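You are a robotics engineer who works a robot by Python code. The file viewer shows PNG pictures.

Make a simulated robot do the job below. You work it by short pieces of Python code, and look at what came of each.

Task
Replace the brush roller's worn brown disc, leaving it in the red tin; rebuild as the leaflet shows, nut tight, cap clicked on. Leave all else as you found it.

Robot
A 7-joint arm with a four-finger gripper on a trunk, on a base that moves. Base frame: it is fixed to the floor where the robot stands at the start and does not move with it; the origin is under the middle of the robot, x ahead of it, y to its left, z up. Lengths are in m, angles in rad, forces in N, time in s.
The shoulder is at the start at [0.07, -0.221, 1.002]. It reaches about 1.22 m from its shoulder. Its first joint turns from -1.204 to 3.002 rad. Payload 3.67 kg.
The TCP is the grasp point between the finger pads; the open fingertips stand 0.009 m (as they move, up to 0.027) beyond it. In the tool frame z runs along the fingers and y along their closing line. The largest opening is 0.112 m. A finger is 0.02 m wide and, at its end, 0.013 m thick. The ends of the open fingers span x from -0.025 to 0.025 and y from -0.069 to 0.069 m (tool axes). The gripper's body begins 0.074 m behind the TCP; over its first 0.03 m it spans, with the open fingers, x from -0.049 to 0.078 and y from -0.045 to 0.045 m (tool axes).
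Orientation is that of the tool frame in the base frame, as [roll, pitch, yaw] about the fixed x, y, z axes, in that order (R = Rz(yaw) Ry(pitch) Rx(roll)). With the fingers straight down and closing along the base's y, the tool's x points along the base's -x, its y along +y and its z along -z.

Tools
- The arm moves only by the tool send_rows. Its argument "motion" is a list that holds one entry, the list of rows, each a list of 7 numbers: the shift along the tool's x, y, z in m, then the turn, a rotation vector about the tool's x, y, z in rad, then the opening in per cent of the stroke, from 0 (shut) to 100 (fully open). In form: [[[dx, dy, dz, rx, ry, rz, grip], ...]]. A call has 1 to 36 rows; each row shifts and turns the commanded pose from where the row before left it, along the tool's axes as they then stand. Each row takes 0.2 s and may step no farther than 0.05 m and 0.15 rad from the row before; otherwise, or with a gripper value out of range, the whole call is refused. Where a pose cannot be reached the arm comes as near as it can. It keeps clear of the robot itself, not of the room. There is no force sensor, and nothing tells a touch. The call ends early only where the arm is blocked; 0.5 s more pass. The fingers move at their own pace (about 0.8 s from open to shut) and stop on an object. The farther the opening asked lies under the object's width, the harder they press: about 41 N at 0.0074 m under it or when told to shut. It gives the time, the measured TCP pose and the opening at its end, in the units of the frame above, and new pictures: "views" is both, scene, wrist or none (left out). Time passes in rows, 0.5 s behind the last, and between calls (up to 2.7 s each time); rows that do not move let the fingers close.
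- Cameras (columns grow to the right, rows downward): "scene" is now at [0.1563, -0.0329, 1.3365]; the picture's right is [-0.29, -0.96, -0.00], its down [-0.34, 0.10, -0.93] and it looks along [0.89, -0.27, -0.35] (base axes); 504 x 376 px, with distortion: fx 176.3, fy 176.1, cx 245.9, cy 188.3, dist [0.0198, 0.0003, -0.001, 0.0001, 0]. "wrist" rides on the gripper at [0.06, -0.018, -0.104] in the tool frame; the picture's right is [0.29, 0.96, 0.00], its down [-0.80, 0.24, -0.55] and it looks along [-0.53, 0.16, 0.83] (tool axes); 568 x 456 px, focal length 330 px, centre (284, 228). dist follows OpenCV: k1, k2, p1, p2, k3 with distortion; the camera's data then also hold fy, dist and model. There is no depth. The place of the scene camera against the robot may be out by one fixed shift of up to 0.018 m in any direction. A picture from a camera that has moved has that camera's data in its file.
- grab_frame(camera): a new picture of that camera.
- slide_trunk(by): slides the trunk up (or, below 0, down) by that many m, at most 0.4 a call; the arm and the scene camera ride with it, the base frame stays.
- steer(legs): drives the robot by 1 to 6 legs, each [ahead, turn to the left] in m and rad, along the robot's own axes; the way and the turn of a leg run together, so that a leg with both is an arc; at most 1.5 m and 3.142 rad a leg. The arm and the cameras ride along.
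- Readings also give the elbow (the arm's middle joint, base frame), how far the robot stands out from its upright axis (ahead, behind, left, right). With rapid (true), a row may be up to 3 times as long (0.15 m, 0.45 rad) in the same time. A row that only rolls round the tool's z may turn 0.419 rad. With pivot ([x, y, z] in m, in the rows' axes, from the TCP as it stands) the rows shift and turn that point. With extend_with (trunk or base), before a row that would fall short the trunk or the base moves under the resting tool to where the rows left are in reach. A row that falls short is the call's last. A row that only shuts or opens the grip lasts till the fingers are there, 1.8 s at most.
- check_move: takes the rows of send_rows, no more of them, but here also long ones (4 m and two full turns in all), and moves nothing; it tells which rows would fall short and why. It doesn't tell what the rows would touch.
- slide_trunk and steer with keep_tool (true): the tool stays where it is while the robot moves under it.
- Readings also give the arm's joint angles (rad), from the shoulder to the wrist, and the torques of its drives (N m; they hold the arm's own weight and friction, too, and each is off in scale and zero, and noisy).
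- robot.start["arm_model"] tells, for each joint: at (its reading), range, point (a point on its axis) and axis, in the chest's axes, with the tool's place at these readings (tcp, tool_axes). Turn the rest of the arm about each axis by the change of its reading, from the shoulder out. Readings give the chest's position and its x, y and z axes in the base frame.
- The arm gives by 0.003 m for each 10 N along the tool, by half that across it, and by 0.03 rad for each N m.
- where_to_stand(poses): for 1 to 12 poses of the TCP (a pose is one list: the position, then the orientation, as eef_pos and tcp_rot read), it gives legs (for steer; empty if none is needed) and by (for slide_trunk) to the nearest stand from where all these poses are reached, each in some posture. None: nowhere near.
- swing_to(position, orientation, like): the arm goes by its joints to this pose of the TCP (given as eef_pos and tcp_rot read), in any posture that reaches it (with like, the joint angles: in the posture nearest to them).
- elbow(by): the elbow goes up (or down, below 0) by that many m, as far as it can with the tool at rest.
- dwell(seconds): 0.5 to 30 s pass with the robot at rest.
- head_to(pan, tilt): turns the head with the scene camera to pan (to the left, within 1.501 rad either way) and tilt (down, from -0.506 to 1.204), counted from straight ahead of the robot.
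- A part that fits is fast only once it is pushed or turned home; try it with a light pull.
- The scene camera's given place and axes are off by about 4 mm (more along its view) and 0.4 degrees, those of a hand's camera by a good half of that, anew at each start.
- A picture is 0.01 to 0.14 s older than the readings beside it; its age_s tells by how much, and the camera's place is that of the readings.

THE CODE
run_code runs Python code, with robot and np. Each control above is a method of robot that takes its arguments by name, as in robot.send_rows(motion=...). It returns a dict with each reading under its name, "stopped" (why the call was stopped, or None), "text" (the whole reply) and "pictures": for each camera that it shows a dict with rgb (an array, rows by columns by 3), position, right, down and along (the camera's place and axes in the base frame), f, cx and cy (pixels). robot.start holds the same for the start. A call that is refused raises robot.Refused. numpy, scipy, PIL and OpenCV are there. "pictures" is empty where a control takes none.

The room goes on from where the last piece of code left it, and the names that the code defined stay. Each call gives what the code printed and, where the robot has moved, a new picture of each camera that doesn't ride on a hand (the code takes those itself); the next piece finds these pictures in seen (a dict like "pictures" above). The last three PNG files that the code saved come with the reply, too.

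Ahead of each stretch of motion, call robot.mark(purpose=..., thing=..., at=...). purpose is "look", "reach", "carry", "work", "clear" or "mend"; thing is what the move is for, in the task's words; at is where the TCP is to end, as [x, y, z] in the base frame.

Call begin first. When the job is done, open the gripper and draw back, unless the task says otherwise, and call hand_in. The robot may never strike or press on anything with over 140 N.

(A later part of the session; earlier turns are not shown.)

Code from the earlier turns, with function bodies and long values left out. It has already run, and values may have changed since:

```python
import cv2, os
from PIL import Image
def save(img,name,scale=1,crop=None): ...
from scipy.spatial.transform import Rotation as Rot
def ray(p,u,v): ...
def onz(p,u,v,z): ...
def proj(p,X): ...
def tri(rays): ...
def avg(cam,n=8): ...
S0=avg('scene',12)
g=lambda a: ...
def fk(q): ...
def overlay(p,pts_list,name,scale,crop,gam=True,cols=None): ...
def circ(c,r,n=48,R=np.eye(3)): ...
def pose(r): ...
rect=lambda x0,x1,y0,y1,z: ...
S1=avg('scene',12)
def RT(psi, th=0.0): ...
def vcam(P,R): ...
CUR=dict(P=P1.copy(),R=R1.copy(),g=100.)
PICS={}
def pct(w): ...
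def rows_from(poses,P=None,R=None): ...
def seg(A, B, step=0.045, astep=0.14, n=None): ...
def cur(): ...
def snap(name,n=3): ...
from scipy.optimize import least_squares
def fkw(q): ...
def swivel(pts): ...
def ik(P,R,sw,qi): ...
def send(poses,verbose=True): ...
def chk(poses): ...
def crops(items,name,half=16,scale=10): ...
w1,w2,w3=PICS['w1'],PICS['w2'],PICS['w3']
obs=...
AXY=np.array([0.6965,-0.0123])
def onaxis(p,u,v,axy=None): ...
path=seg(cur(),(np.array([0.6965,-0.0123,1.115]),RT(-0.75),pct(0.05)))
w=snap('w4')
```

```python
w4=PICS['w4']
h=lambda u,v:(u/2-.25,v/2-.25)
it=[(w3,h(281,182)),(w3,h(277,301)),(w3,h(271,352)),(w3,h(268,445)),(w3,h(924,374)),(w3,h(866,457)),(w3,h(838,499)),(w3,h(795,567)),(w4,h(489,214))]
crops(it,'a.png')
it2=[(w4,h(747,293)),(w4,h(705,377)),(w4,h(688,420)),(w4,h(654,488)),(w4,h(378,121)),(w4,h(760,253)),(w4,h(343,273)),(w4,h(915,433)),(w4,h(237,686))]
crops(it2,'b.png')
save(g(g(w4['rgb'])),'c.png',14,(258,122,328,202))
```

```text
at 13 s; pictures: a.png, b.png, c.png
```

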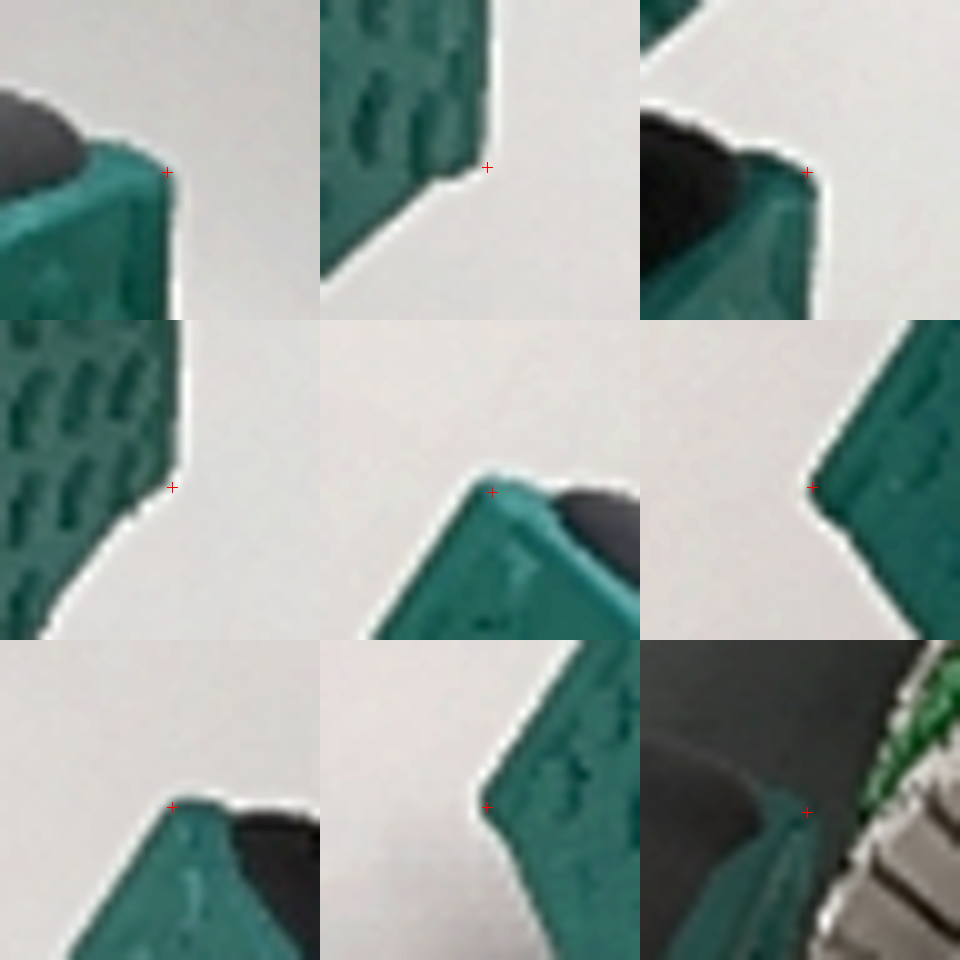

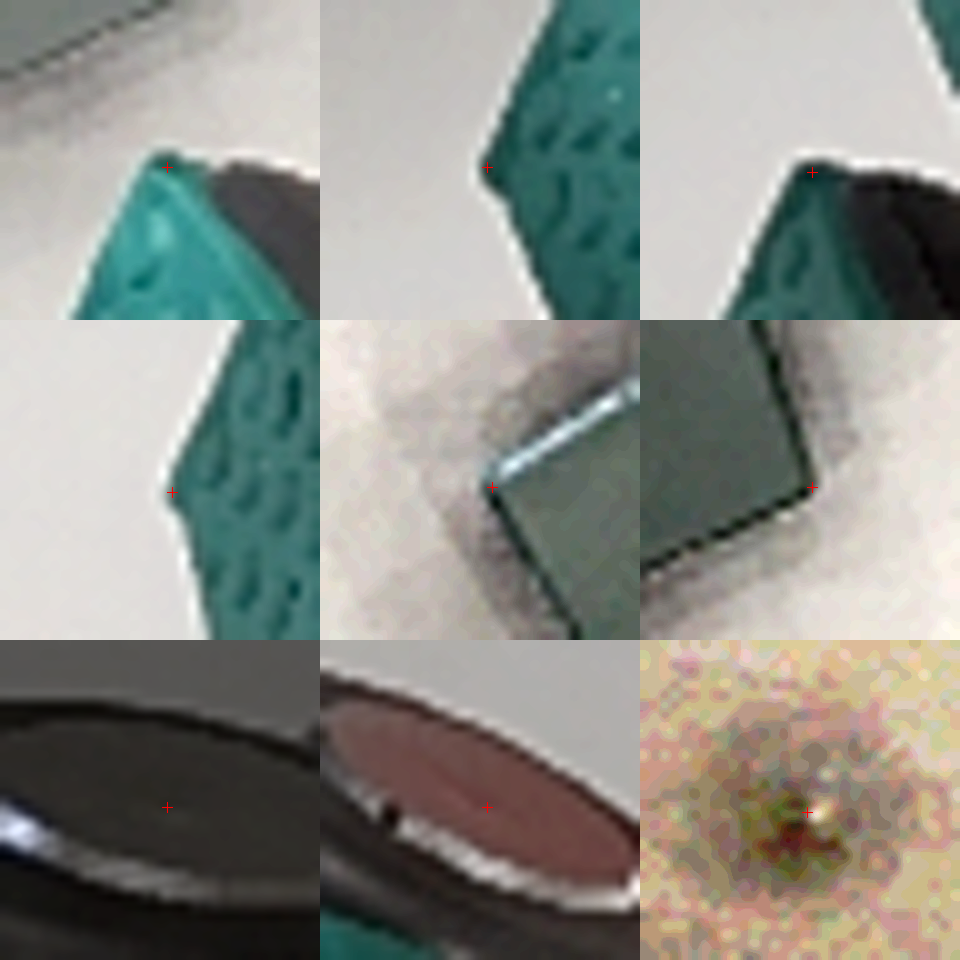

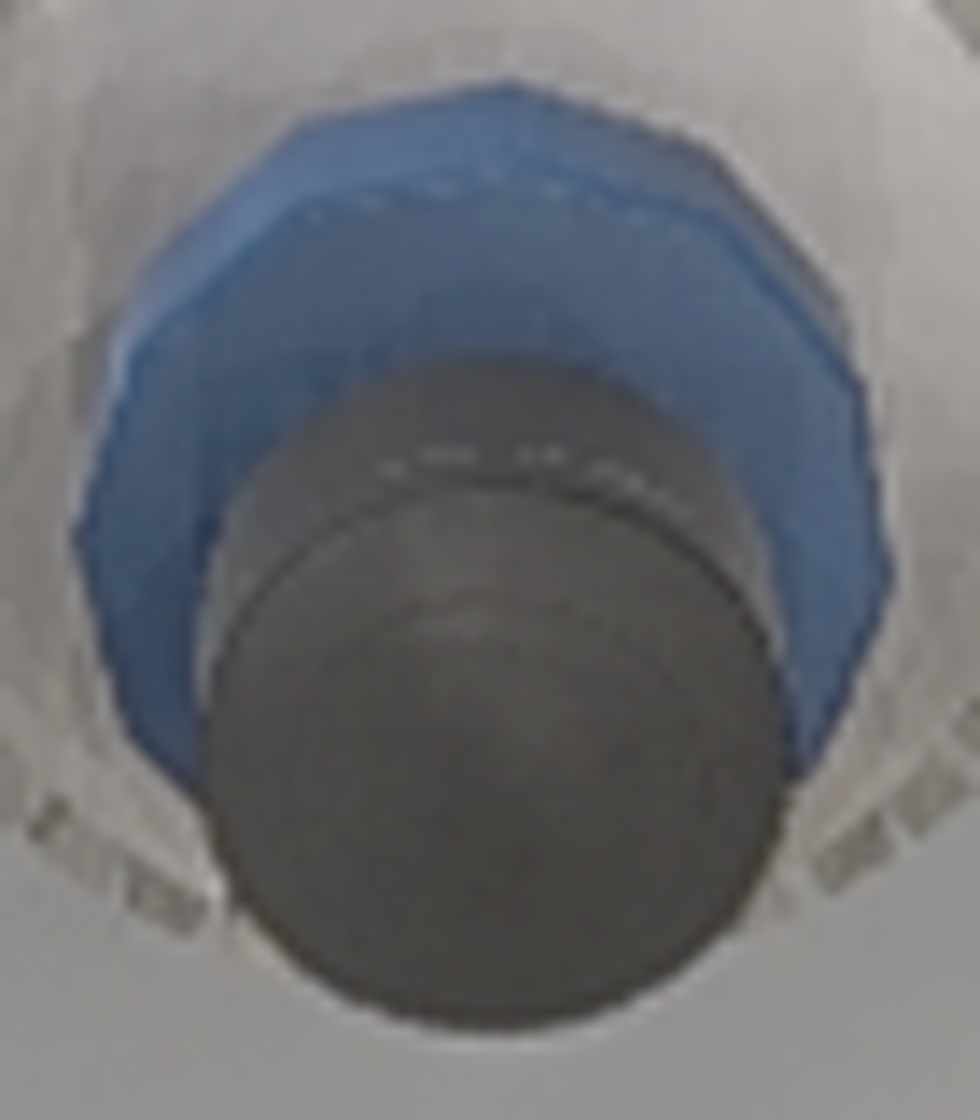

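```python
CP0=np.array([0.06,-0.0178,-0.1036])
CRn=np.mean([p['meas'][1].T@np.stack([p['right'],p['down'],p['along']],1) for p in (w1,w2,w3,w4)],0);U,_,Vt=np.linalg.svd(CRn);CRn=U@Vt
def toolpose(p):
    A=np.stack([p['right'],p['down'],p['along']],1);Rc=A@CRn.T;Pc=p['position']-Rc@CP0
    Ps=[Pc,p['meas'][0]];Rs=[Rc,p['meas'][1]]
    if p.get('cmd') is not None and p is not w1: Ps.append(p['cmd'][0]);Rs.append(p['cmd'][1])
    return np.mean(Ps,0),Rot.from_matrix(Rs).mean().as_matrix()
def mkcam(P,R,cp,cr):
    A=R@cr;return dict(position=P+R@cp,right=A[:,0],down=A[:,1],along=A[:,2],f=330.1,cx=284.,cy=228.)
OB={'w1':[('FR',423.3,149.3),('BR',344.8,215.8),('BL',401.3,264.4)],
    'w2':[('FR',373.8,128.3),('BR',293.8,204.3),('FL',441,198.3)],
    'w3':[('FR',314.8,85.7),('BR',232,177.2),('FL',398.2,170.5),('cap',334.6,283.2)],
    'w4':[('BL',188.3,59.3),('FR',380,126.4),('cap',293.07,175.8)]}
FO=[(0,-1,0,141,90.3),(0,-1,1,138.3,150.2),(0,-1,2,136.5,175.8),(0,-1,3,134.2,221.7),(0,1,0,461,185),(0,1,1,432,228.5),(0,1,2,418.8,248.3),(0,1,3,396.5,283),
    (1,-1,0,245.2,106),(1,1,0,372.8,144.5),(1,1,1,351.6,188.8),(1,1,2,342.8,208.7),(1,1,3,326.2,244)]
def model(x,names):
    cp=CP0+x[0:3];cr=Rot.from_rotvec(x[3:6]).as_matrix()@CRn
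    cx,cy,pz,s,yaw,capz,dy,t0,t1,a,b=x[6:17]
    Rz=Rot.from_euler('z',yaw).as_matrix()
    pts={k:np.array([cx,cy,pz])+Rz@np.array([i*s,j*s,0]) for k,(i,j) in dict(FR=(-1,-1),BR=(1,-1),FL=(-1,1),BL=(1,1)).items()};pts['cap']=np.array([cx,cy,capz])
    res=[x[0:3]/0.003,x[3:6]/0.005,[(t0-0.009)/0.001,(a-.025)/0.0007,(b-.005)/0.0007,(dy-0.0005)/0.001]]
    for i,n in enumerate(names):
        P,R=toolpose(PICS[n]);d=x[17+6*i:23+6*i]
        cam=mkcam(P+d[:3],Rot.from_rotvec(d[3:]).as_matrix()@R,cp,cr)
        res+=[d[:3]/0.0005,d[3:]/0.002]
        for k,u,v in OB[n]: res.append((proj(cam,pts[k])[0]+PO-[u,v])/0.5)
    cam=mkcam(np.zeros(3),np.eye(3),cp,cr)
    for k,sd,j,u,v in FO:
        res.append((proj(cam,[[a,b,-b,-a][j],sd*([.1119,.05][k]/2+dy),[t0,t1][k]])[0]+PO-[u,v])/0.8)
    return np.concatenate(res)
PO=np.array([-.5,-.5])
names=list(OB)
x0=np.r_[np.zeros(6),.6965,-.0123,.906,.063,0,1.078,0,.009,.024,.025,.005,np.zeros(6*len(names))]
s=least_squares(model,x0,args=(names,),x_scale=0.001);X=s.x
sd=np.sqrt(np.diag(np.linalg.inv(s.jac.T@s.jac)))
print(2*s.cost,len(s.fun)-len(X));print(X[:6],sd[:6]);print(X[6:17]);print(sd[6:17]);print(X[17:].reshape(-1,6));print(s.fun[-26:].round(1))
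```

```text
213261.4042630049 45
[-0.0131  0.0117 -0.0058  0.097   0.1118  0.0331] [0.0004 0.0003 0.0012 0.0018 0.0023 0.0016]
[ 0.7007 -0.0163  0.7058  0.0412  0.0001  1.0583  0.0021  0.01    0.0333
  0.0254  0.005 ]
[0.0006 0.0005 0.0043 0.0003 0.0048 0.0015 0.0003 0.001  0.0012 0.0002
 0.0001]
[[-0.0005 -0.0022 -0.0052 -0.0428  0.0098  0.0076]
 [ 0.0019 -0.0017 -0.0067 -0.035  -0.0114 -0.0049]
 [ 0.0023  0.0039 -0.0064  0.0064  0.0013  0.0014]
 [-0.0036 -0.      0.0183  0.0258 -0.0337 -0.0088]]
[ 3.1  0.3  1.4 -2.8  1.4 -3.1  0.2 -2.6 -3.3 -4.9  1.   0.9  3.3  2.8
  5.1  8.5 -3.1  2.8 -7.  -0.3 -1.4 -0.5  0.1 -0.5  3.3  1.5]
at 13 s; pictures: none, as the robot has not moved
```

```python
OB['w4']=[('FR',188.3,59.3),('BL',380,126.4),('cap',293.07,175.8)]
for PO in (np.array([0.,0]),np.array([-.5,-.5])):
    s=least_squares(model,x0,args=(names,),x_scale=0.001);X=s.x
    sd=np.sqrt(np.diag(np.linalg.inv(s.jac.T@s.jac)))
    print(2*s.cost,len(s.fun)-len(X));print(X[:6],sd[:6]);print(X[6:17]);print(sd[6:17]);print(X[17:].reshape(-1,6));print(s.fun[-26:].round(1))
```

```text
12.796664070377993 45
[-0.002  -0.0023  0.0039  0.0014 -0.0022  0.0014] [0.0005 0.0003 0.0011 0.0018 0.0025 0.0017]
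[ 0.7006 -0.013   0.9012  0.064   0.0026  1.0736  0.0005  0.0086  0.0257
  0.0251  0.005 ]
[0.0006 0.0005 0.0019 0.0003 0.0027 0.0013 0.0003 0.001  0.0011 0.0002
 0.0001]
[[-0.0001  0.0002  0.0001  0.001   0.0006  0.0004]
 [-0.     -0.0001 -0.     -0.0009 -0.     -0.0003]
 [-0.0003 -0.0001 -0.     -0.0003  0.0006  0.001 ]
 [ 0.0004  0.     -0.     -0.0013 -0.0005 -0.0004]]
[ 0.5 -0.5 -0.3 -0.2  0.1  0.3 -0.1 -0.3 -0.1 -0.2 -0.2  0.5  0.2  0.2
 -0.4  0.1 -0.3 -0.  -0.8  0.2  0.3  0.1 -0.  -0.1  0.5 -0.1]
12.808828709401903 45
[-0.002  -0.0024  0.0039  0.0024 -0.0019  0.0017] [0.0005 0.0003 0.0011 0.0018 0.0025 0.0017]
[ 0.7006 -0.0129  0.9017  0.064   0.0026  1.0737  0.0005  0.0086  0.0257
  0.0251  0.005 ]
[0.0006 0.0005 0.0019 0.0003 0.0027 0.0013 0.0003 0.001  0.0011 0.0002
 0.0001]
[[-0.0001  0.0002  0.0001  0.001   0.0006  0.0004]
 [-0.     -0.0001 -0.     -0.0009 -0.0001 -0.0003]
 [-0.0002 -0.0001 -0.     -0.0004  0.0005  0.0009]
 [ 0.0004  0.     -0.     -0.0014 -0.0004 -0.0003]]
[ 0.5 -0.4 -0.3 -0.2  0.1  0.3 -0.1 -0.3 -0.  -0.2 -0.2  0.5  0.2  0.2
 -0.5  0.1 -0.4 -0.  -0.7  0.2  0.3  0.1 -0.  -0.1  0.4 -0.1]
at 13 s; pictures: none, as the robot has not moved
```

```python
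CP=CP0+X[:3];CRm=Rot.from_rotvec(X[3:6]).as_matrix()@CRn
AXY=X[6:8].copy()
def cal(p,d=None):
    P,R=toolpose(p)
    if d is not None: P=P+d[:3];R=Rot.from_rotvec(d[3:]).as_matrix()@R
    c=mkcam(P,R,CP,CRm);c['cx']-=.5;c['cy']-=.5;c['rgb']=p['rgb'];c['P']=P;c['R']=R;return c
C={n:cal(PICS[n],X[17+6*i:23+6*i]) for i,n in enumerate(names)}
tip=lambda w:0.027-0.06+np.sqrt(0.0036-(w/2-0.013)**2)
def hz(c,u,v,rad):
    # height at which the ray meets the near side of a cylinder round the axis
    o,d=ray(c,u,v);a=d[:2]@d[:2];b=2*(o[:2]-AXY)@d[:2];cc=(o[:2]-AXY)@(o[:2]-AXY)-rad**2
    t=(-b-np.sqrt(b*b-4*a*cc))/(2*a);return (o+t*d)[2]
def radius(c,u,v):
    o,d=ray(c,u,v);n=np.array([-d[1],d[0]])/np.hypot(*d[:2]);return (o[:2]-AXY)@n
f7=lambda u,v:(275+u/7-.5,140+v/7-.5)
c3=C['w3']
for n,(a,b) in dict(cap=((315,1010),(526,1005)),nut=((252,880),(544,870)),washer=((165,770),(596,750)),disc=((106,720),(645,720))).items(): print(n,radius(c3,*f7(*a)),radius(c3,*f7(*b)))
for n,uv,rad in [('cap top',(418,932),.0098),('cap bottom',(405,843),.0098),('nut top',(395,775),.0142),('nut bot',(393,718),.0142),('washer top',(385,622),.0228),('washer bot',(383,585),.0228),('g3 top',(378,505),.0292),('g3 bot',(375,452),.0292),('green top',(368,405),.0292),('green bot',(362,342),.0292),('g2 top',(350,305),.0292),('g2 bot',(345,248),.0292),('brown bot',(330,188),.0275),('g1 top',(312,140),.0292),('g1 bot',(305,100),.0292)]: print(n,round(hz(c3,*f7(*uv),rad),4))
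overlay(C['w2'],[circ([*AXY,z],.0292) for z in (1.031,1.016,1.005,0.99)],'a.png',9,(335,170,435,310))
overlay(C['w4'],[circ([*AXY,1.0737],.0098),circ([*AXY,1.054],.0147),circ([*AXY,1.039],.0228),circ([*AXY,1.031],.0292)],'b.png',6,(205,50,365,230))
```

```text
cap -0.009854257960632018 0.009522232189085942
nut -0.014514633845406272 0.014263478667237034
washer -0.022675815810717006 0.022498157207570285
disc -0.028910716056032532 0.028107372960098537
cap top 1.0744
cap bottom 1.0616
nut top 1.0566
nut bot 1.0474
washer top 1.0429
washer bot 1.0361
g3 top 1.0309
g3 bot 1.02
green top 1.0095
green bot 0.9941
g2 top 0.9844
g2 bot 0.9682
brown bot 0.9452
g1 top 0.9327
g1 bot 0.9177
at 13 s; pictures: a.png, b.png
```

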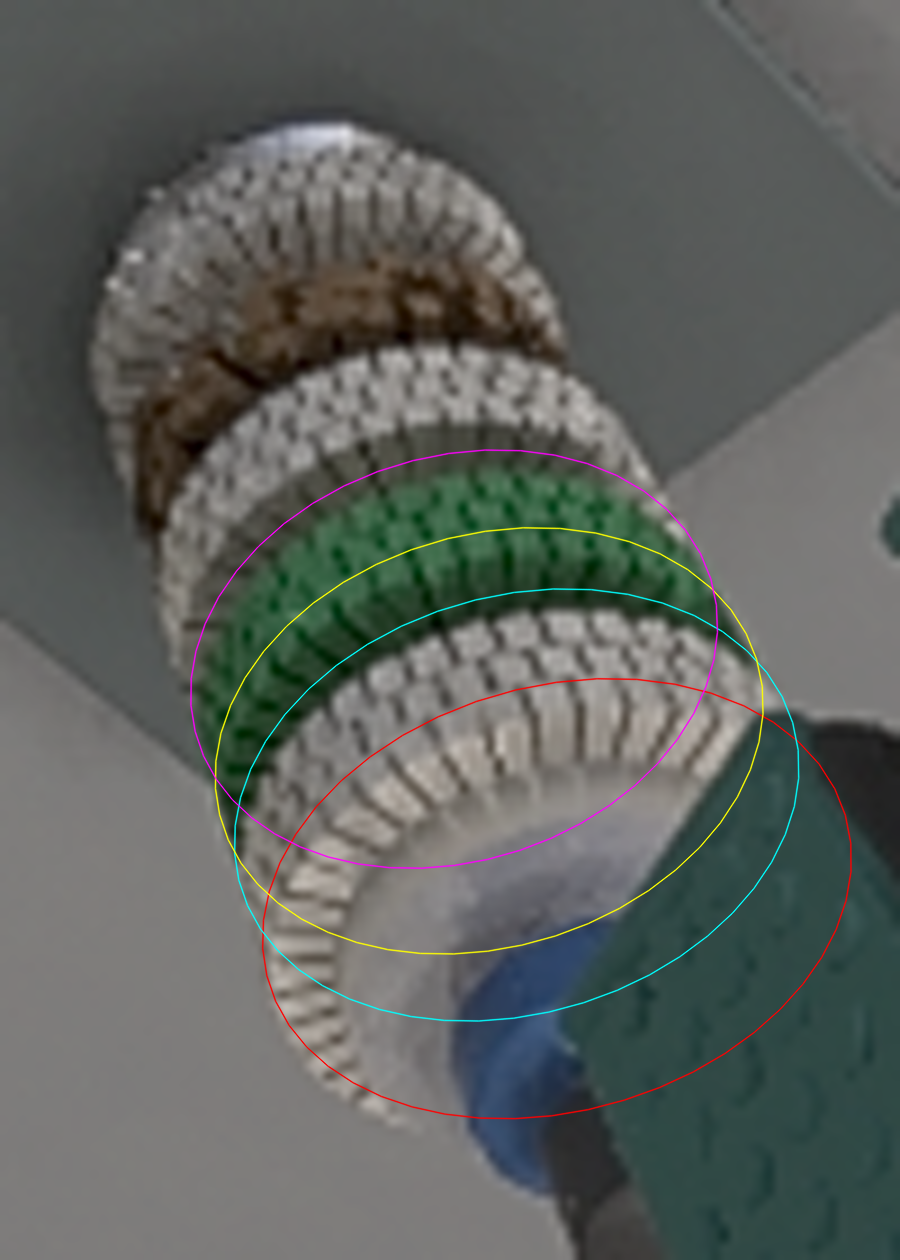

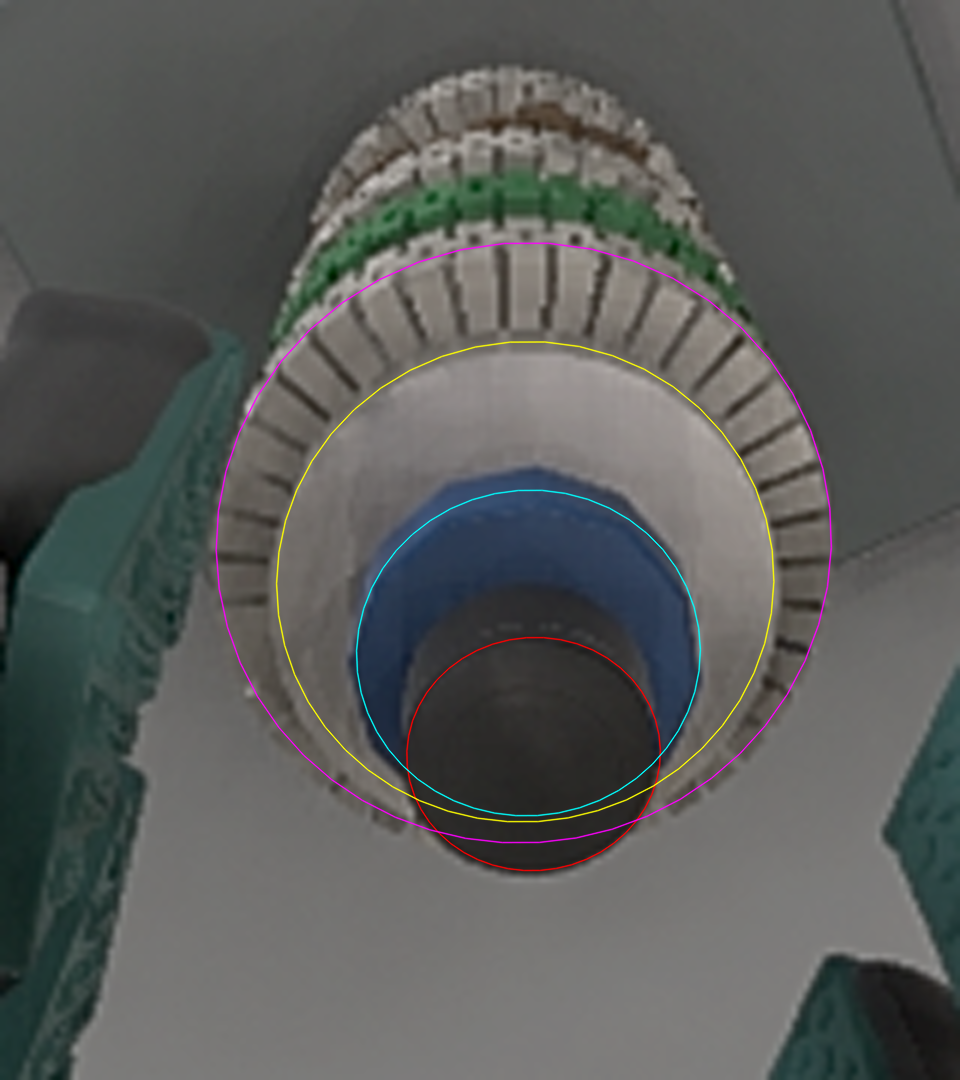

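```python
from scipy.ndimage import map_coordinates
cx,cy,pz,sh,yaw=X[6:11]
def prof(c,A,B,zs):
    gray=c['rgb'].astype(float).mean(2);out=[]
    for z in zs:
        pts=np.linspace(A,B,40);pts[:,2]=z;uv=proj(c,pts);out.append(map_coordinates(gray,[uv[:,1],uv[:,0]],order=1).mean())
    return np.array(out)
Rz=Rot.from_euler('z',yaw).as_matrix()
A=np.array([cx,cy,0])+Rz@[-sh*.8,-sh,0];B=np.array([cx,cy,0])+Rz@[sh*.8,-sh,0]
zs=np.arange(0.876,0.916,0.002);print(zs)
for n in ('w1','w2','w3'): print(n,prof(C[n],A,B,zs).round())
# scene camera, front face
for S in (S0,S1):
    A=np.array([0.6385,0.035,0]);B=np.array([0.6385,-0.07,0]);zs2=np.arange(0.886,0.924,0.002)
    print(prof(S,A,B,zs2).round())
print(zs2)
```

```text
[0.876 0.878 0.88  0.882 0.884 0.886 0.888 0.89  0.892 0.894 0.896 0.898
 0.9   0.902 0.904 0.906 0.908 0.91  0.912 0.914 0.916]
w1 [75. 74. 71. 68. 66. 66. 59. 37. 25. 27. 28. 29. 37. 54. 64. 62. 60. 60.
 60. 60. 60.]
w2 [64. 62. 59. 57. 56. 56. 50. 36. 29. 29. 30. 31. 37. 47. 56. 58. 57. 56.
 56. 56. 56.]
w3 [43. 43. 43. 43. 42. 40. 38. 37. 37. 38. 39. 40. 42. 45. 47. 50. 51. 52.
 51. 51. 51.]
[60. 59. 58. 57. 53. 45. 34. 25. 22. 23. 26. 35. 45. 48. 46. 44. 43. 43.
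 43. 42.]
[61. 60. 59. 55. 45. 33. 25. 22. 23. 27. 35. 44. 48. 45. 43. 43. 43. 42.
 42. 42.]
[0.886 0.888 0.89  0.892 0.894 0.896 0.898 0.9   0.902 0.904 0.906 0.908
 0.91  0.912 0.914 0.916 0.918 0.92  0.922 0.924]
at 13 s; pictures: none, as the robot has not moved
```

```python
ZT=0.8893
def at(z,xy=None): 
    xy=AXY if xy is None else xy
    return np.array([xy[0],xy[1],z])
def view(name,save_as='a.png',scale=2,crop=None,ov=None,n=3):
    w=snap(name,n);c=cal(w);C[name]=c
    overlay(c,ov or [],save_as,scale,crop or (0,0,568,456));return c
robot.mark(purpose='reach',thing='cap',at=at(1.0905).tolist())
Rc=RT(-0.75)
path=seg(cur(),(at(1.0905),Rc,pct(0.036)),n=3)
r=send(path)
c=view('cap_pre','a.png',4,(170,90,430,340),[circ(at(1.0737),.0098),circ(at(1.056),.0147)])
r=send([(at(1.0905),Rc,0)])
c=view('cap_grip','b.png',4,(170,90,430,340),[circ(at(1.0737),.0098),circ(at(1.056),.0147)])
```

```text
t 14.4 cmd [ 0.7006 -0.0129  1.0905] err mm [ 0.2  0.2 -0.2] rot mrad [ 3.  1. -4.] w 0.0359 q [ 2.75  0.46  0.11  2.07 -0.66 -0.81  1.63] tq [ 30.6 -12.9   7.3 -11.2   0.    0.2   0.2]
t 14.9 cmd [ 0.7006 -0.0129  1.0905] err mm [-0.2  0.4 -0.8] rot mrad [ 3.  1. -4.] w 0.0165 q [ 2.75  0.46  0.11  2.07 -0.66 -0.81  1.63] tq [ 30.9 -14.2   8.  -10.3   0.2  -0.2   0.3]
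at 15 s; pictures: scene, a.png, b.png
```

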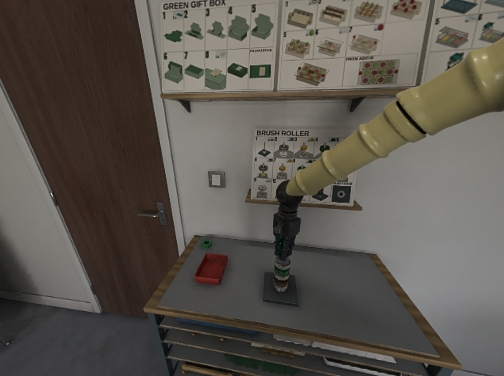

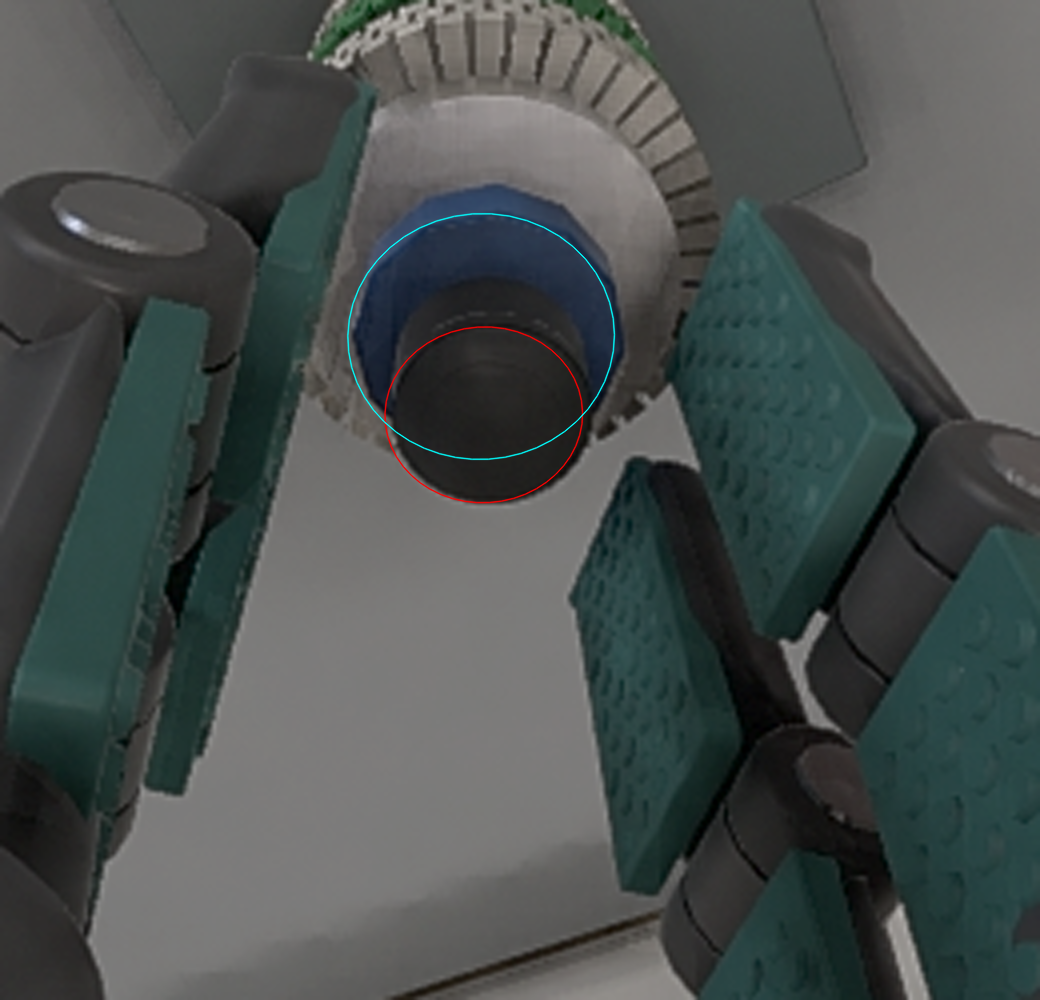

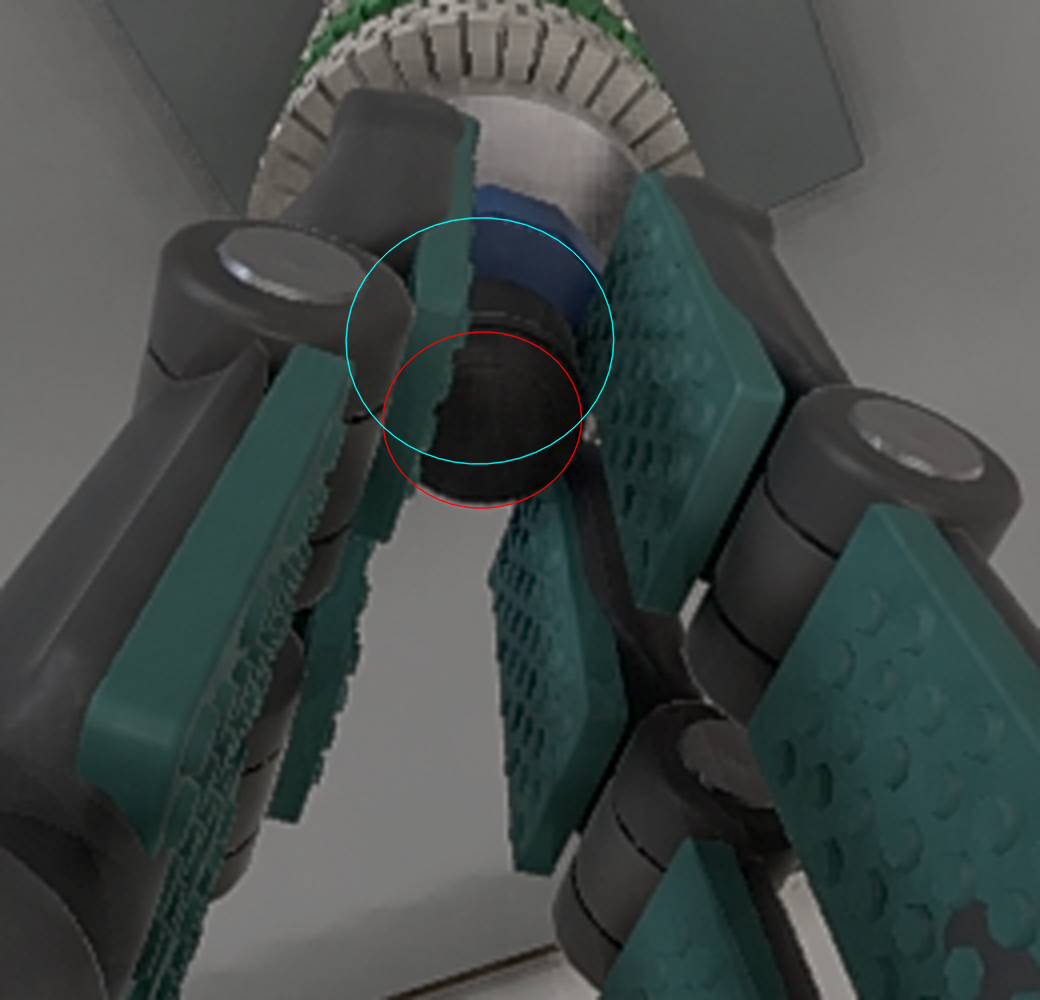

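```python
robot.mark(purpose='work',thing='cap',at=at(1.115).tolist())
path=[(at(z),Rc,0) for z in (1.0935,1.0975,1.102,1.108,1.115)]
r=send(path)
c=view('cap_up','a.png',4,(170,20,430,300),[circ(at(1.056),.0147),circ(at(1.033),.0288)])
```

```text
t 16.4 cmd [ 0.7006 -0.0129  1.115 ] err mm [-0.8 -0.2 -0.6] rot mrad [ 5.  3. -4.] w 0.0165 q [ 2.79  0.46  0.12  2.06 -0.65 -0.86  1.61] tq [ 30.5 -14.5   7.9 -12.6  -0.    0.2   0.3]
at 16 s; pictures: scene, a.png
```

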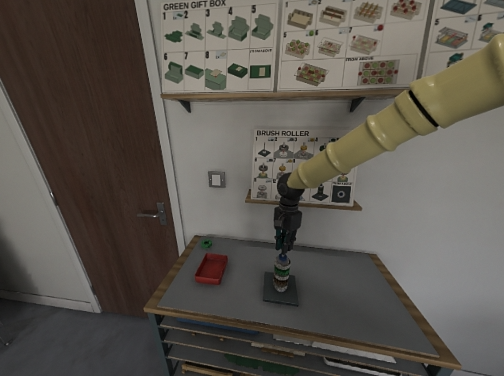

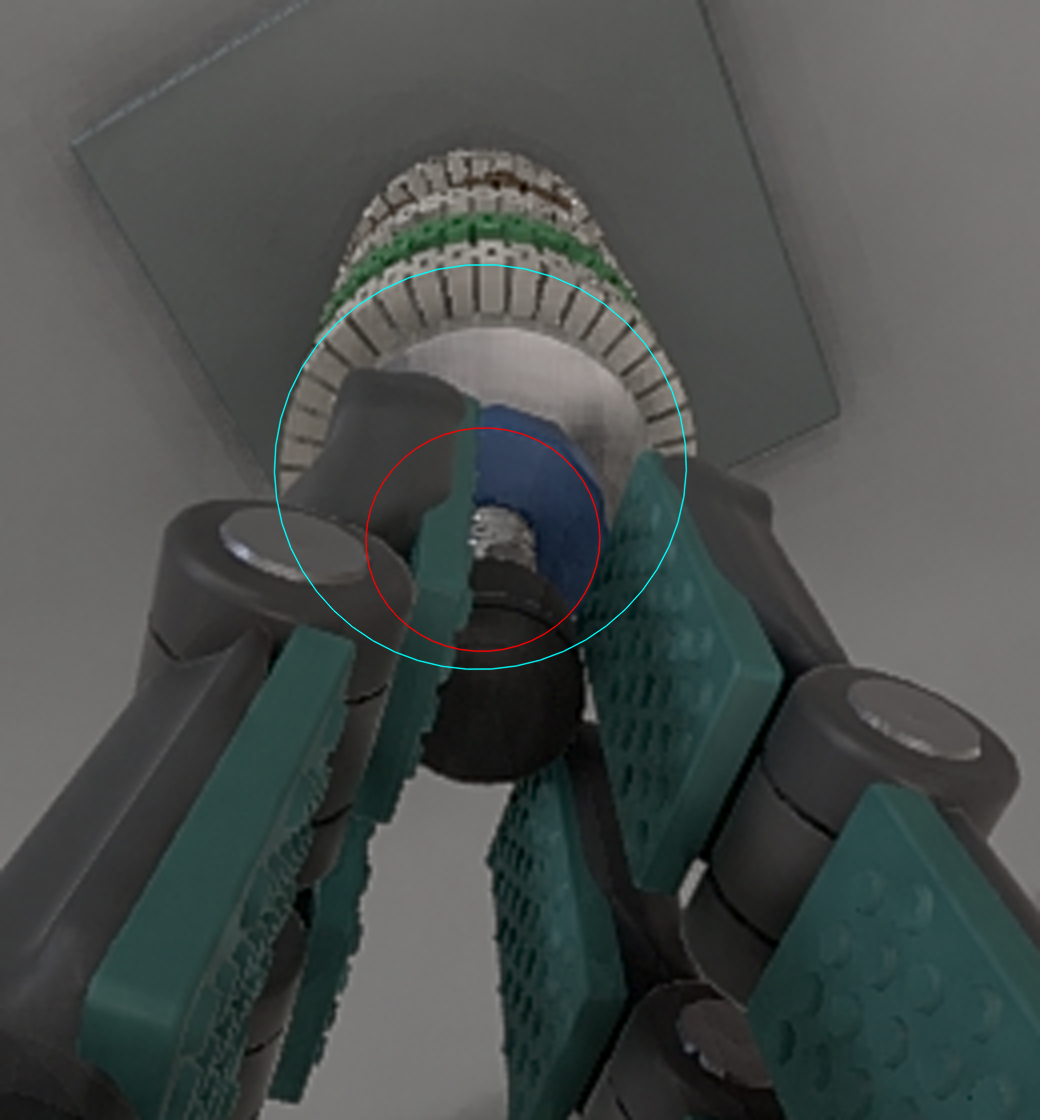

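```python
def flow(pts,R1=None,grip=None,rad=0.04,vmax=0.045,v0=0.02,v1=0.008,acc=0.012,rot=(0.0,0.8),start=None,amax=0.14,gat=0.0):
    """smooth path from the present pose through pts; turn between the given shares of the way"""
    P,R0_,g0=start or cur();R1=R0_ if R1 is None else R1;grip=g0 if grip is None else grip
    pts=[np.array(P)]+[np.array(p,float) for p in pts];D=[pts[0]]
    for i in range(1,len(pts)-1):
        a,b,c_=pts[i-1],pts[i],pts[i+1];rr=rad[i-1] if np.ndim(rad) else rad
        la=np.linalg.norm(b-a);lc=np.linalg.norm(c_-b)
        ra=min(rr,la*(1 if i==1 else .5));rc=min(rr,lc*(1 if i==len(pts)-2 else .5))
        A=b+(a-b)/la*ra;B=b+(c_-b)/lc*rc
        D+=[(1-t)**2*A+2*t*(1-t)*b+t*t*B for t in np.linspace(0,1,20)]
    D.append(pts[-1]);D=np.array(D);s=np.r_[0,np.cumsum(np.linalg.norm(np.diff(D,axis=0),axis=1))];L=s[-1]
    ss=np.linspace(0,L,600);rv=Rot.from_matrix(R0_.T@R1).as_rotvec();ang=np.linalg.norm(rv)
    fr=np.clip((ss/L-rot[0])/(rot[1]-rot[0]),0,1)
    v=np.minimum(vmax,np.minimum(np.sqrt(v0**2+2*acc*ss),np.sqrt(v1**2+2*acc*0.6*(L-ss))))
    dt=np.maximum(np.diff(ss)/v[1:],np.diff(fr)*ang/amax);T=np.r_[0,np.cumsum(dt)];n=int(np.ceil(T[-1]))
    out=[]
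    for k in range(1,n+1):
        sk=np.interp(T[-1]*k/n,T,ss);f=np.interp(sk,ss,fr)
        out.append((np.array([np.interp(sk,s,D[:,j]) for j in range(3)]),R0_@Rot.from_rotvec(rv*f).as_matrix(),grip if sk/L>=gat else g0))
    return out
PARK={'cap':(np.array([0.65,0.125]),RT(-1.4))}
xy,Rp=PARK['cap']
robot.mark(purpose='carry',thing='cap',at=at(0.9178,xy).tolist())
path=flow([at(1.115,xy),at(0.9178,xy)],Rp,rad=0.05,v1=0.004);print(len(path));chk(path)
r=send(path)
c=view('cap_down','a.png',2)
```

```text
11
every row is in reach
t 19.0 cmd [0.65   0.125  0.9178] err mm [ 1.2  0.9 -0.9] rot mrad [-2.  1.  0.] w 0.0165 q [ 2.42  0.05  0.15  2.06 -0.37 -0.39  2.27] tq [40.4 -0.2  1.4 -7.8  0.2  0.1  0.2]
at 19 s; pictures: scene, a.png
```

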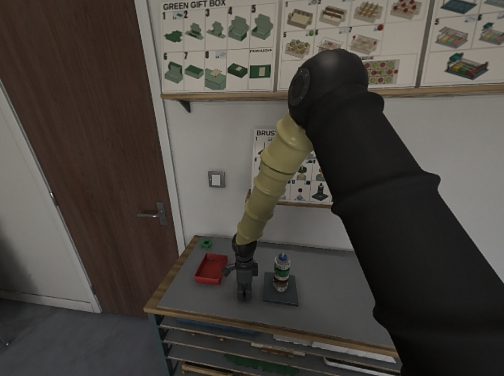

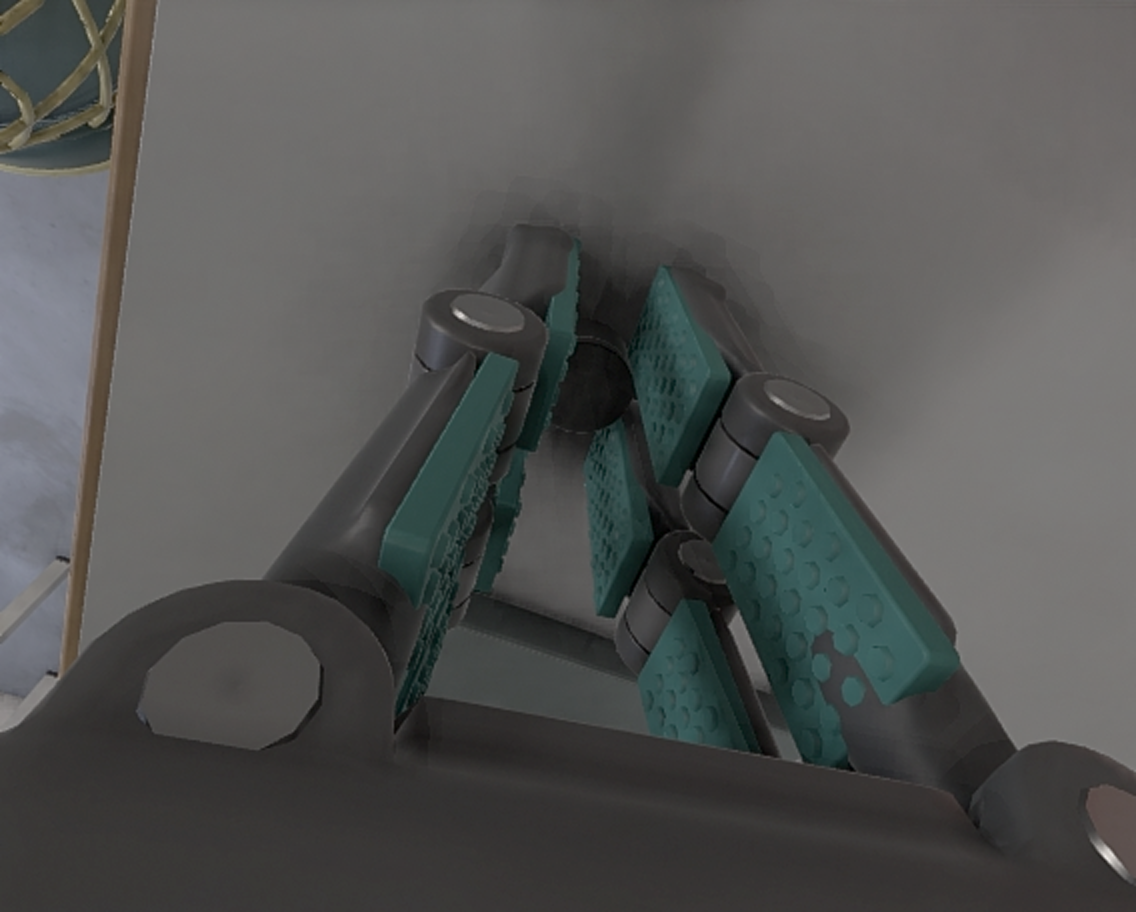

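```python
A=np.array([cx,cy,0])+Rz@[-0.05,sh,0];B=np.array([cx,cy,0])+Rz@[-0.03,sh,0]
zs=np.arange(0.882,0.908,0.001)
A[2]=B[2]=0.889;print(proj(c,[A,B])*2)
print(np.c_[zs,prof(c,A,B,zs)].T.round(4))
print(c['P'],PICS['cap_down']['position'],c['position'])
overlay(c,[[A,B],[A+[0,0,.012],B+[0,0,.012]]],'a.png',6,(200,270,350,390))
```

```text
[[454.0391 587.7821]
 [521.8681 610.9855]]
[[ 0.882   0.883   0.884   0.885   0.886   0.887   0.888   0.889   0.89
   0.891   0.892   0.893   0.894   0.895   0.896   0.897   0.898   0.899
   0.9     0.901   0.902   0.903   0.904   0.905   0.906   0.907   0.908 ]
 [34.2672 33.5606 31.4501 28.3789 25.8154 22.619  18.0467 15.858  16.8521
  17.7693 18.5614 19.0372 20.0543 19.5539 20.5099 21.3675 22.3181 25.3217
  28.7926 38.2943 40.7959 40.8636 41.3297 41.5107 41.512  41.403  41.7099]]
[0.6507 0.1258 0.9173] [0.6229 0.1831 1.0204] [0.6209 0.1798 1.0168]
at 19 s; pictures: a.png
```

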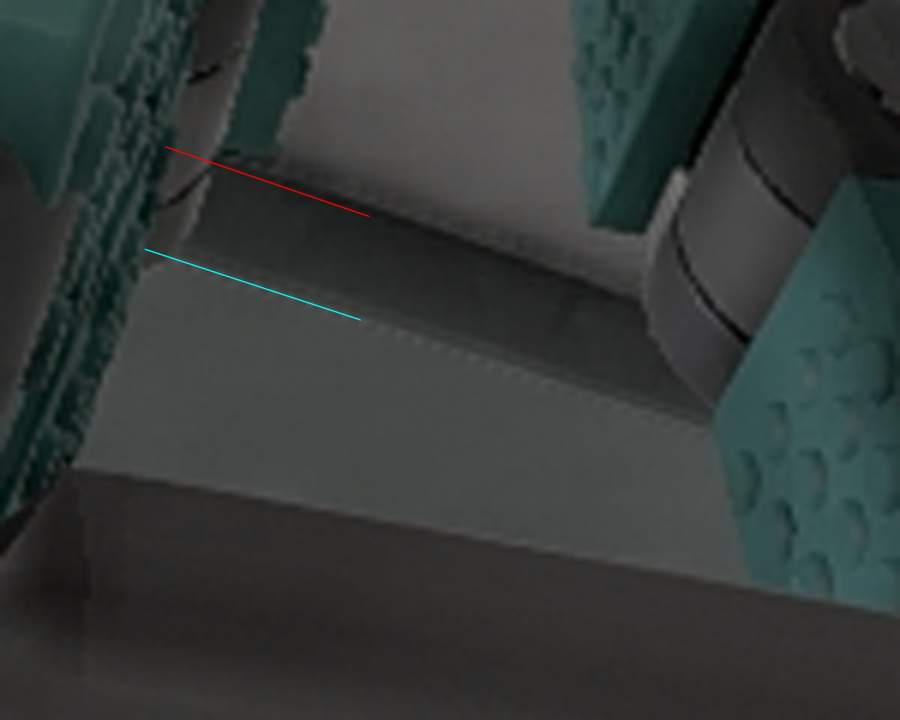

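```python
def shift(a,b,box):
    A=cv2.cvtColor(a,cv2.COLOR_RGB2GRAY).astype(np.float32)[box[1]:box[3],box[0]:box[2]];B=cv2.cvtColor(b,cv2.COLOR_RGB2GRAY).astype(np.float32)[box[1]:box[3],box[0]:box[2]]
    M=np.eye(2,3,dtype=np.float32)
    try: cc,M=cv2.findTransformECC(A,B,M,cv2.MOTION_TRANSLATION,(3,100,1e-6),None,3)
    except Exception as e: return None
    return M[:,2].round(2),round(cc,3)
r=send([(at(0.9163,xy),Rp,0)])
c2=view('cap_down2','a.png',6,(200,130,350,390))
c2b=dict(c);c2b['rgb']=c2['rgb']
print(np.c_[zs,prof(c,A,B,zs),prof(c2b,A,B,zs)].T.round(4))
print(shift(c['rgb'],c2['rgb'],(245,295,305,345)),shift(c['rgb'],c2['rgb'],(285,160,312,220)))
```

```text
t 19.4 cmd [0.65   0.125  0.9163] err mm [ 0.5  1.2 -1. ] rot mrad [-2.  1.  0.] w 0.0165 q [ 2.42  0.05  0.15  2.06 -0.37 -0.39  2.27] tq [39.   0.4  2.4 -8.4  0.   0.2  0.2]
[[ 0.882   0.883   0.884   0.885   0.886   0.887   0.888   0.889   0.89
   0.891   0.892   0.893   0.894   0.895   0.896   0.897   0.898   0.899
   0.9     0.901   0.902   0.903   0.904   0.905   0.906   0.907   0.908 ]
 [34.2672 33.5606 31.4501 28.3789 25.8154 22.619  18.0467 15.858  16.8521
  17.7693 18.5614 19.0372 20.0543 19.5539 20.5099 21.3675 22.3181 25.3217
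  28.7926 38.2943 40.7959 40.8636 41.3297 41.5107 41.512  41.403  41.7099]
 [37.0962 36.6281 34.7469 31.6709 28.875  23.5542 21.6249 17.1616 18.2675
  19.1986 19.8513 20.7232 21.7273 21.0895 21.9739 23.0331 24.1819 25.7234
  29.817  36.7325 43.311  43.4576 43.7293 44.1097 44.2553 44.2068 44.3324]]
(array([-0.09,  0.41], dtype=float32), 0.978) (array([0.02, 0.05], dtype=float32), 0.996)
at 19 s; pictures: scene, a.png
```

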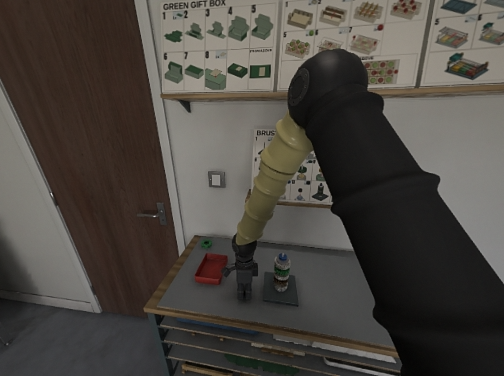

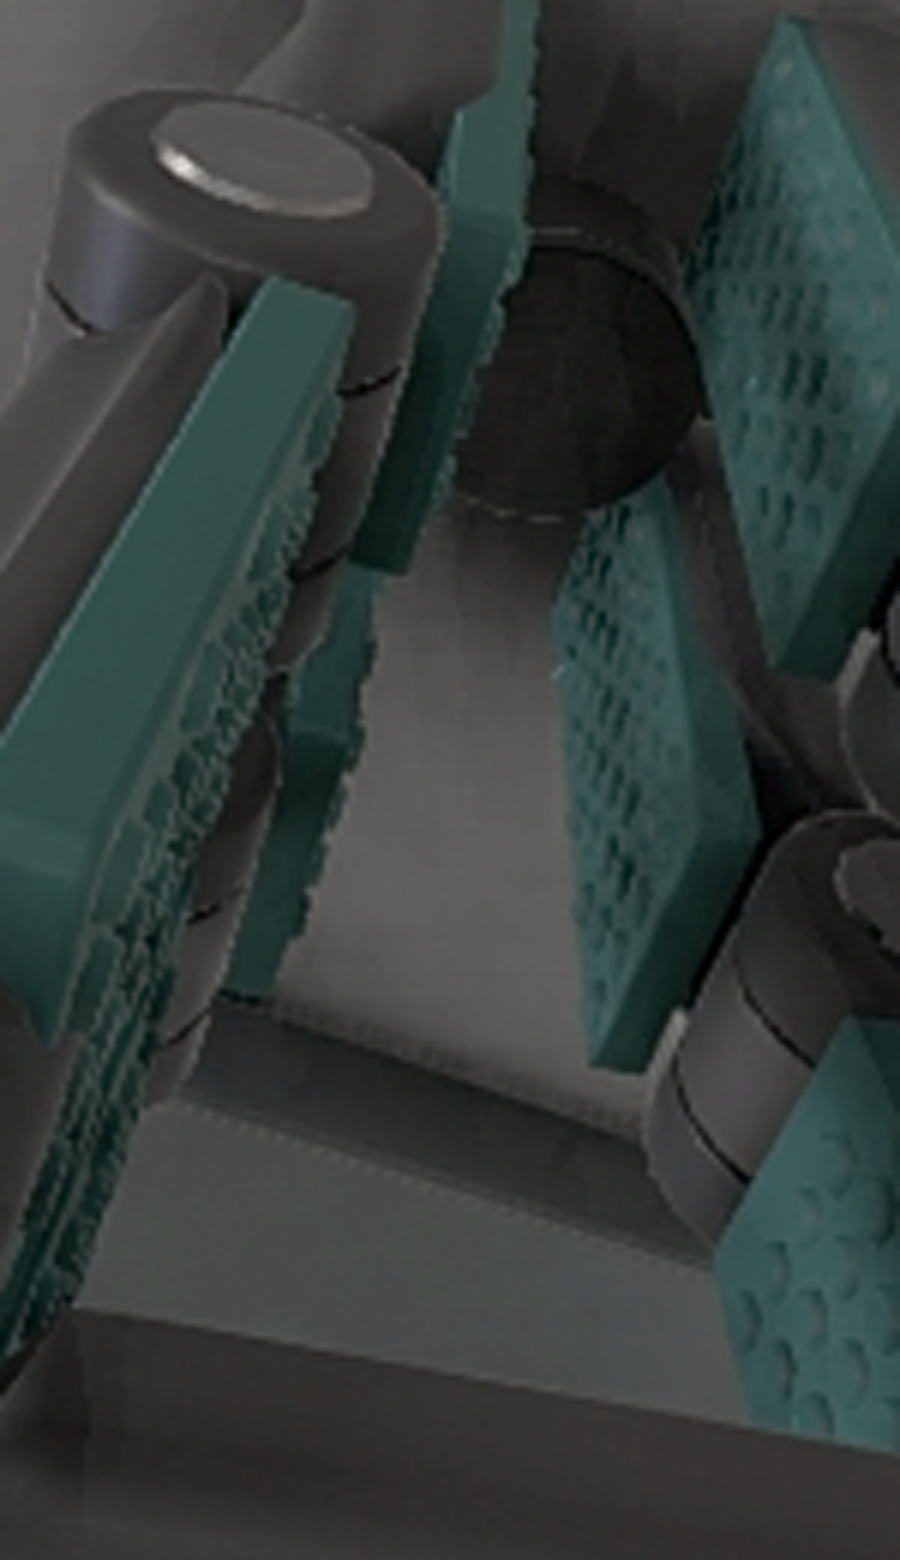

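```python
ZT=0.8878
robot.mark(purpose='clear',thing='cap',at=at(0.96,xy).tolist())
r=send([(at(0.9168,xy),Rp,pct(0.044))])
c=view('cap_rel','a.png',4,(170,90,430,340))
robot.mark(purpose='reach',thing='nut',at=at(1.108).tolist())
path=flow([at(1.125,xy),at(1.125),at(1.108)],RT(-1.95),rad=[0.06,0.02],rot=(0.15,0.9));print(len(path));x=chk(path)
r=send(path)
c=view('nut_pre','b.png',6,(215,70,375,240),[circ(at(1.056),.0147),circ(at(1.043),.0226),circ(at(1.033),.0288)])
print(r['text'])
```

```text
t 20.2 cmd [0.65   0.125  0.9168] err mm [ 0.7  1.  -1.9] rot mrad [-2.  2.  0.] w 0.0445 q [ 2.42  0.05  0.15  2.06 -0.37 -0.39  2.27] tq [39.3 -0.6  2.4 -7.7  0.1  0.   0.4]
11
every row is in reach
t 22.9 cmd [ 0.7006 -0.0129  1.108 ] err mm [ 0.4 -0.2  0.2] rot mrad [2. 3. 3.] w 0.0445 q [ 2.78  0.19 -0.07  2.06 -0.22 -0.72  2.43] tq [ 30.9  -8.    2.7 -12.4  -0.    0.2   0.3]
time: 22.9
eef_pos: [0.701, -0.0131, 1.1082]
tcp_rot: [-3.138, -0.001, 1.195]
grip_width: 0.0445
joint angles: [2.784, 0.187, -0.072, 2.063, -0.222, -0.719, 2.431]
joint torques: [30.87, -7.96, 2.66, -12.42, -0.03, 0.15, 0.26]
elbow: [0.3937, -0.1658, 1.6679]
joints allow a turn about the tool's z of: [1.222, -6.283]
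trunk travel left (down, up): [-0.65, 0.19]
robot x, y, heading: [-0.0004, -0.001, 0.448]
stands out: [0.682, 0.28, 0.3, 0.388]
chest position: [0.0002, -0.0002, 1.2029]
chest axes: [[0.9012, 0.4334, -0.0001], [-0.4334, 0.9012, 0.0001], [0.0002, -0.0001, 1.0]]
head pan, tilt: [-0.297, 0.363]
at 23 s; pictures: scene, a.png, b.png
```

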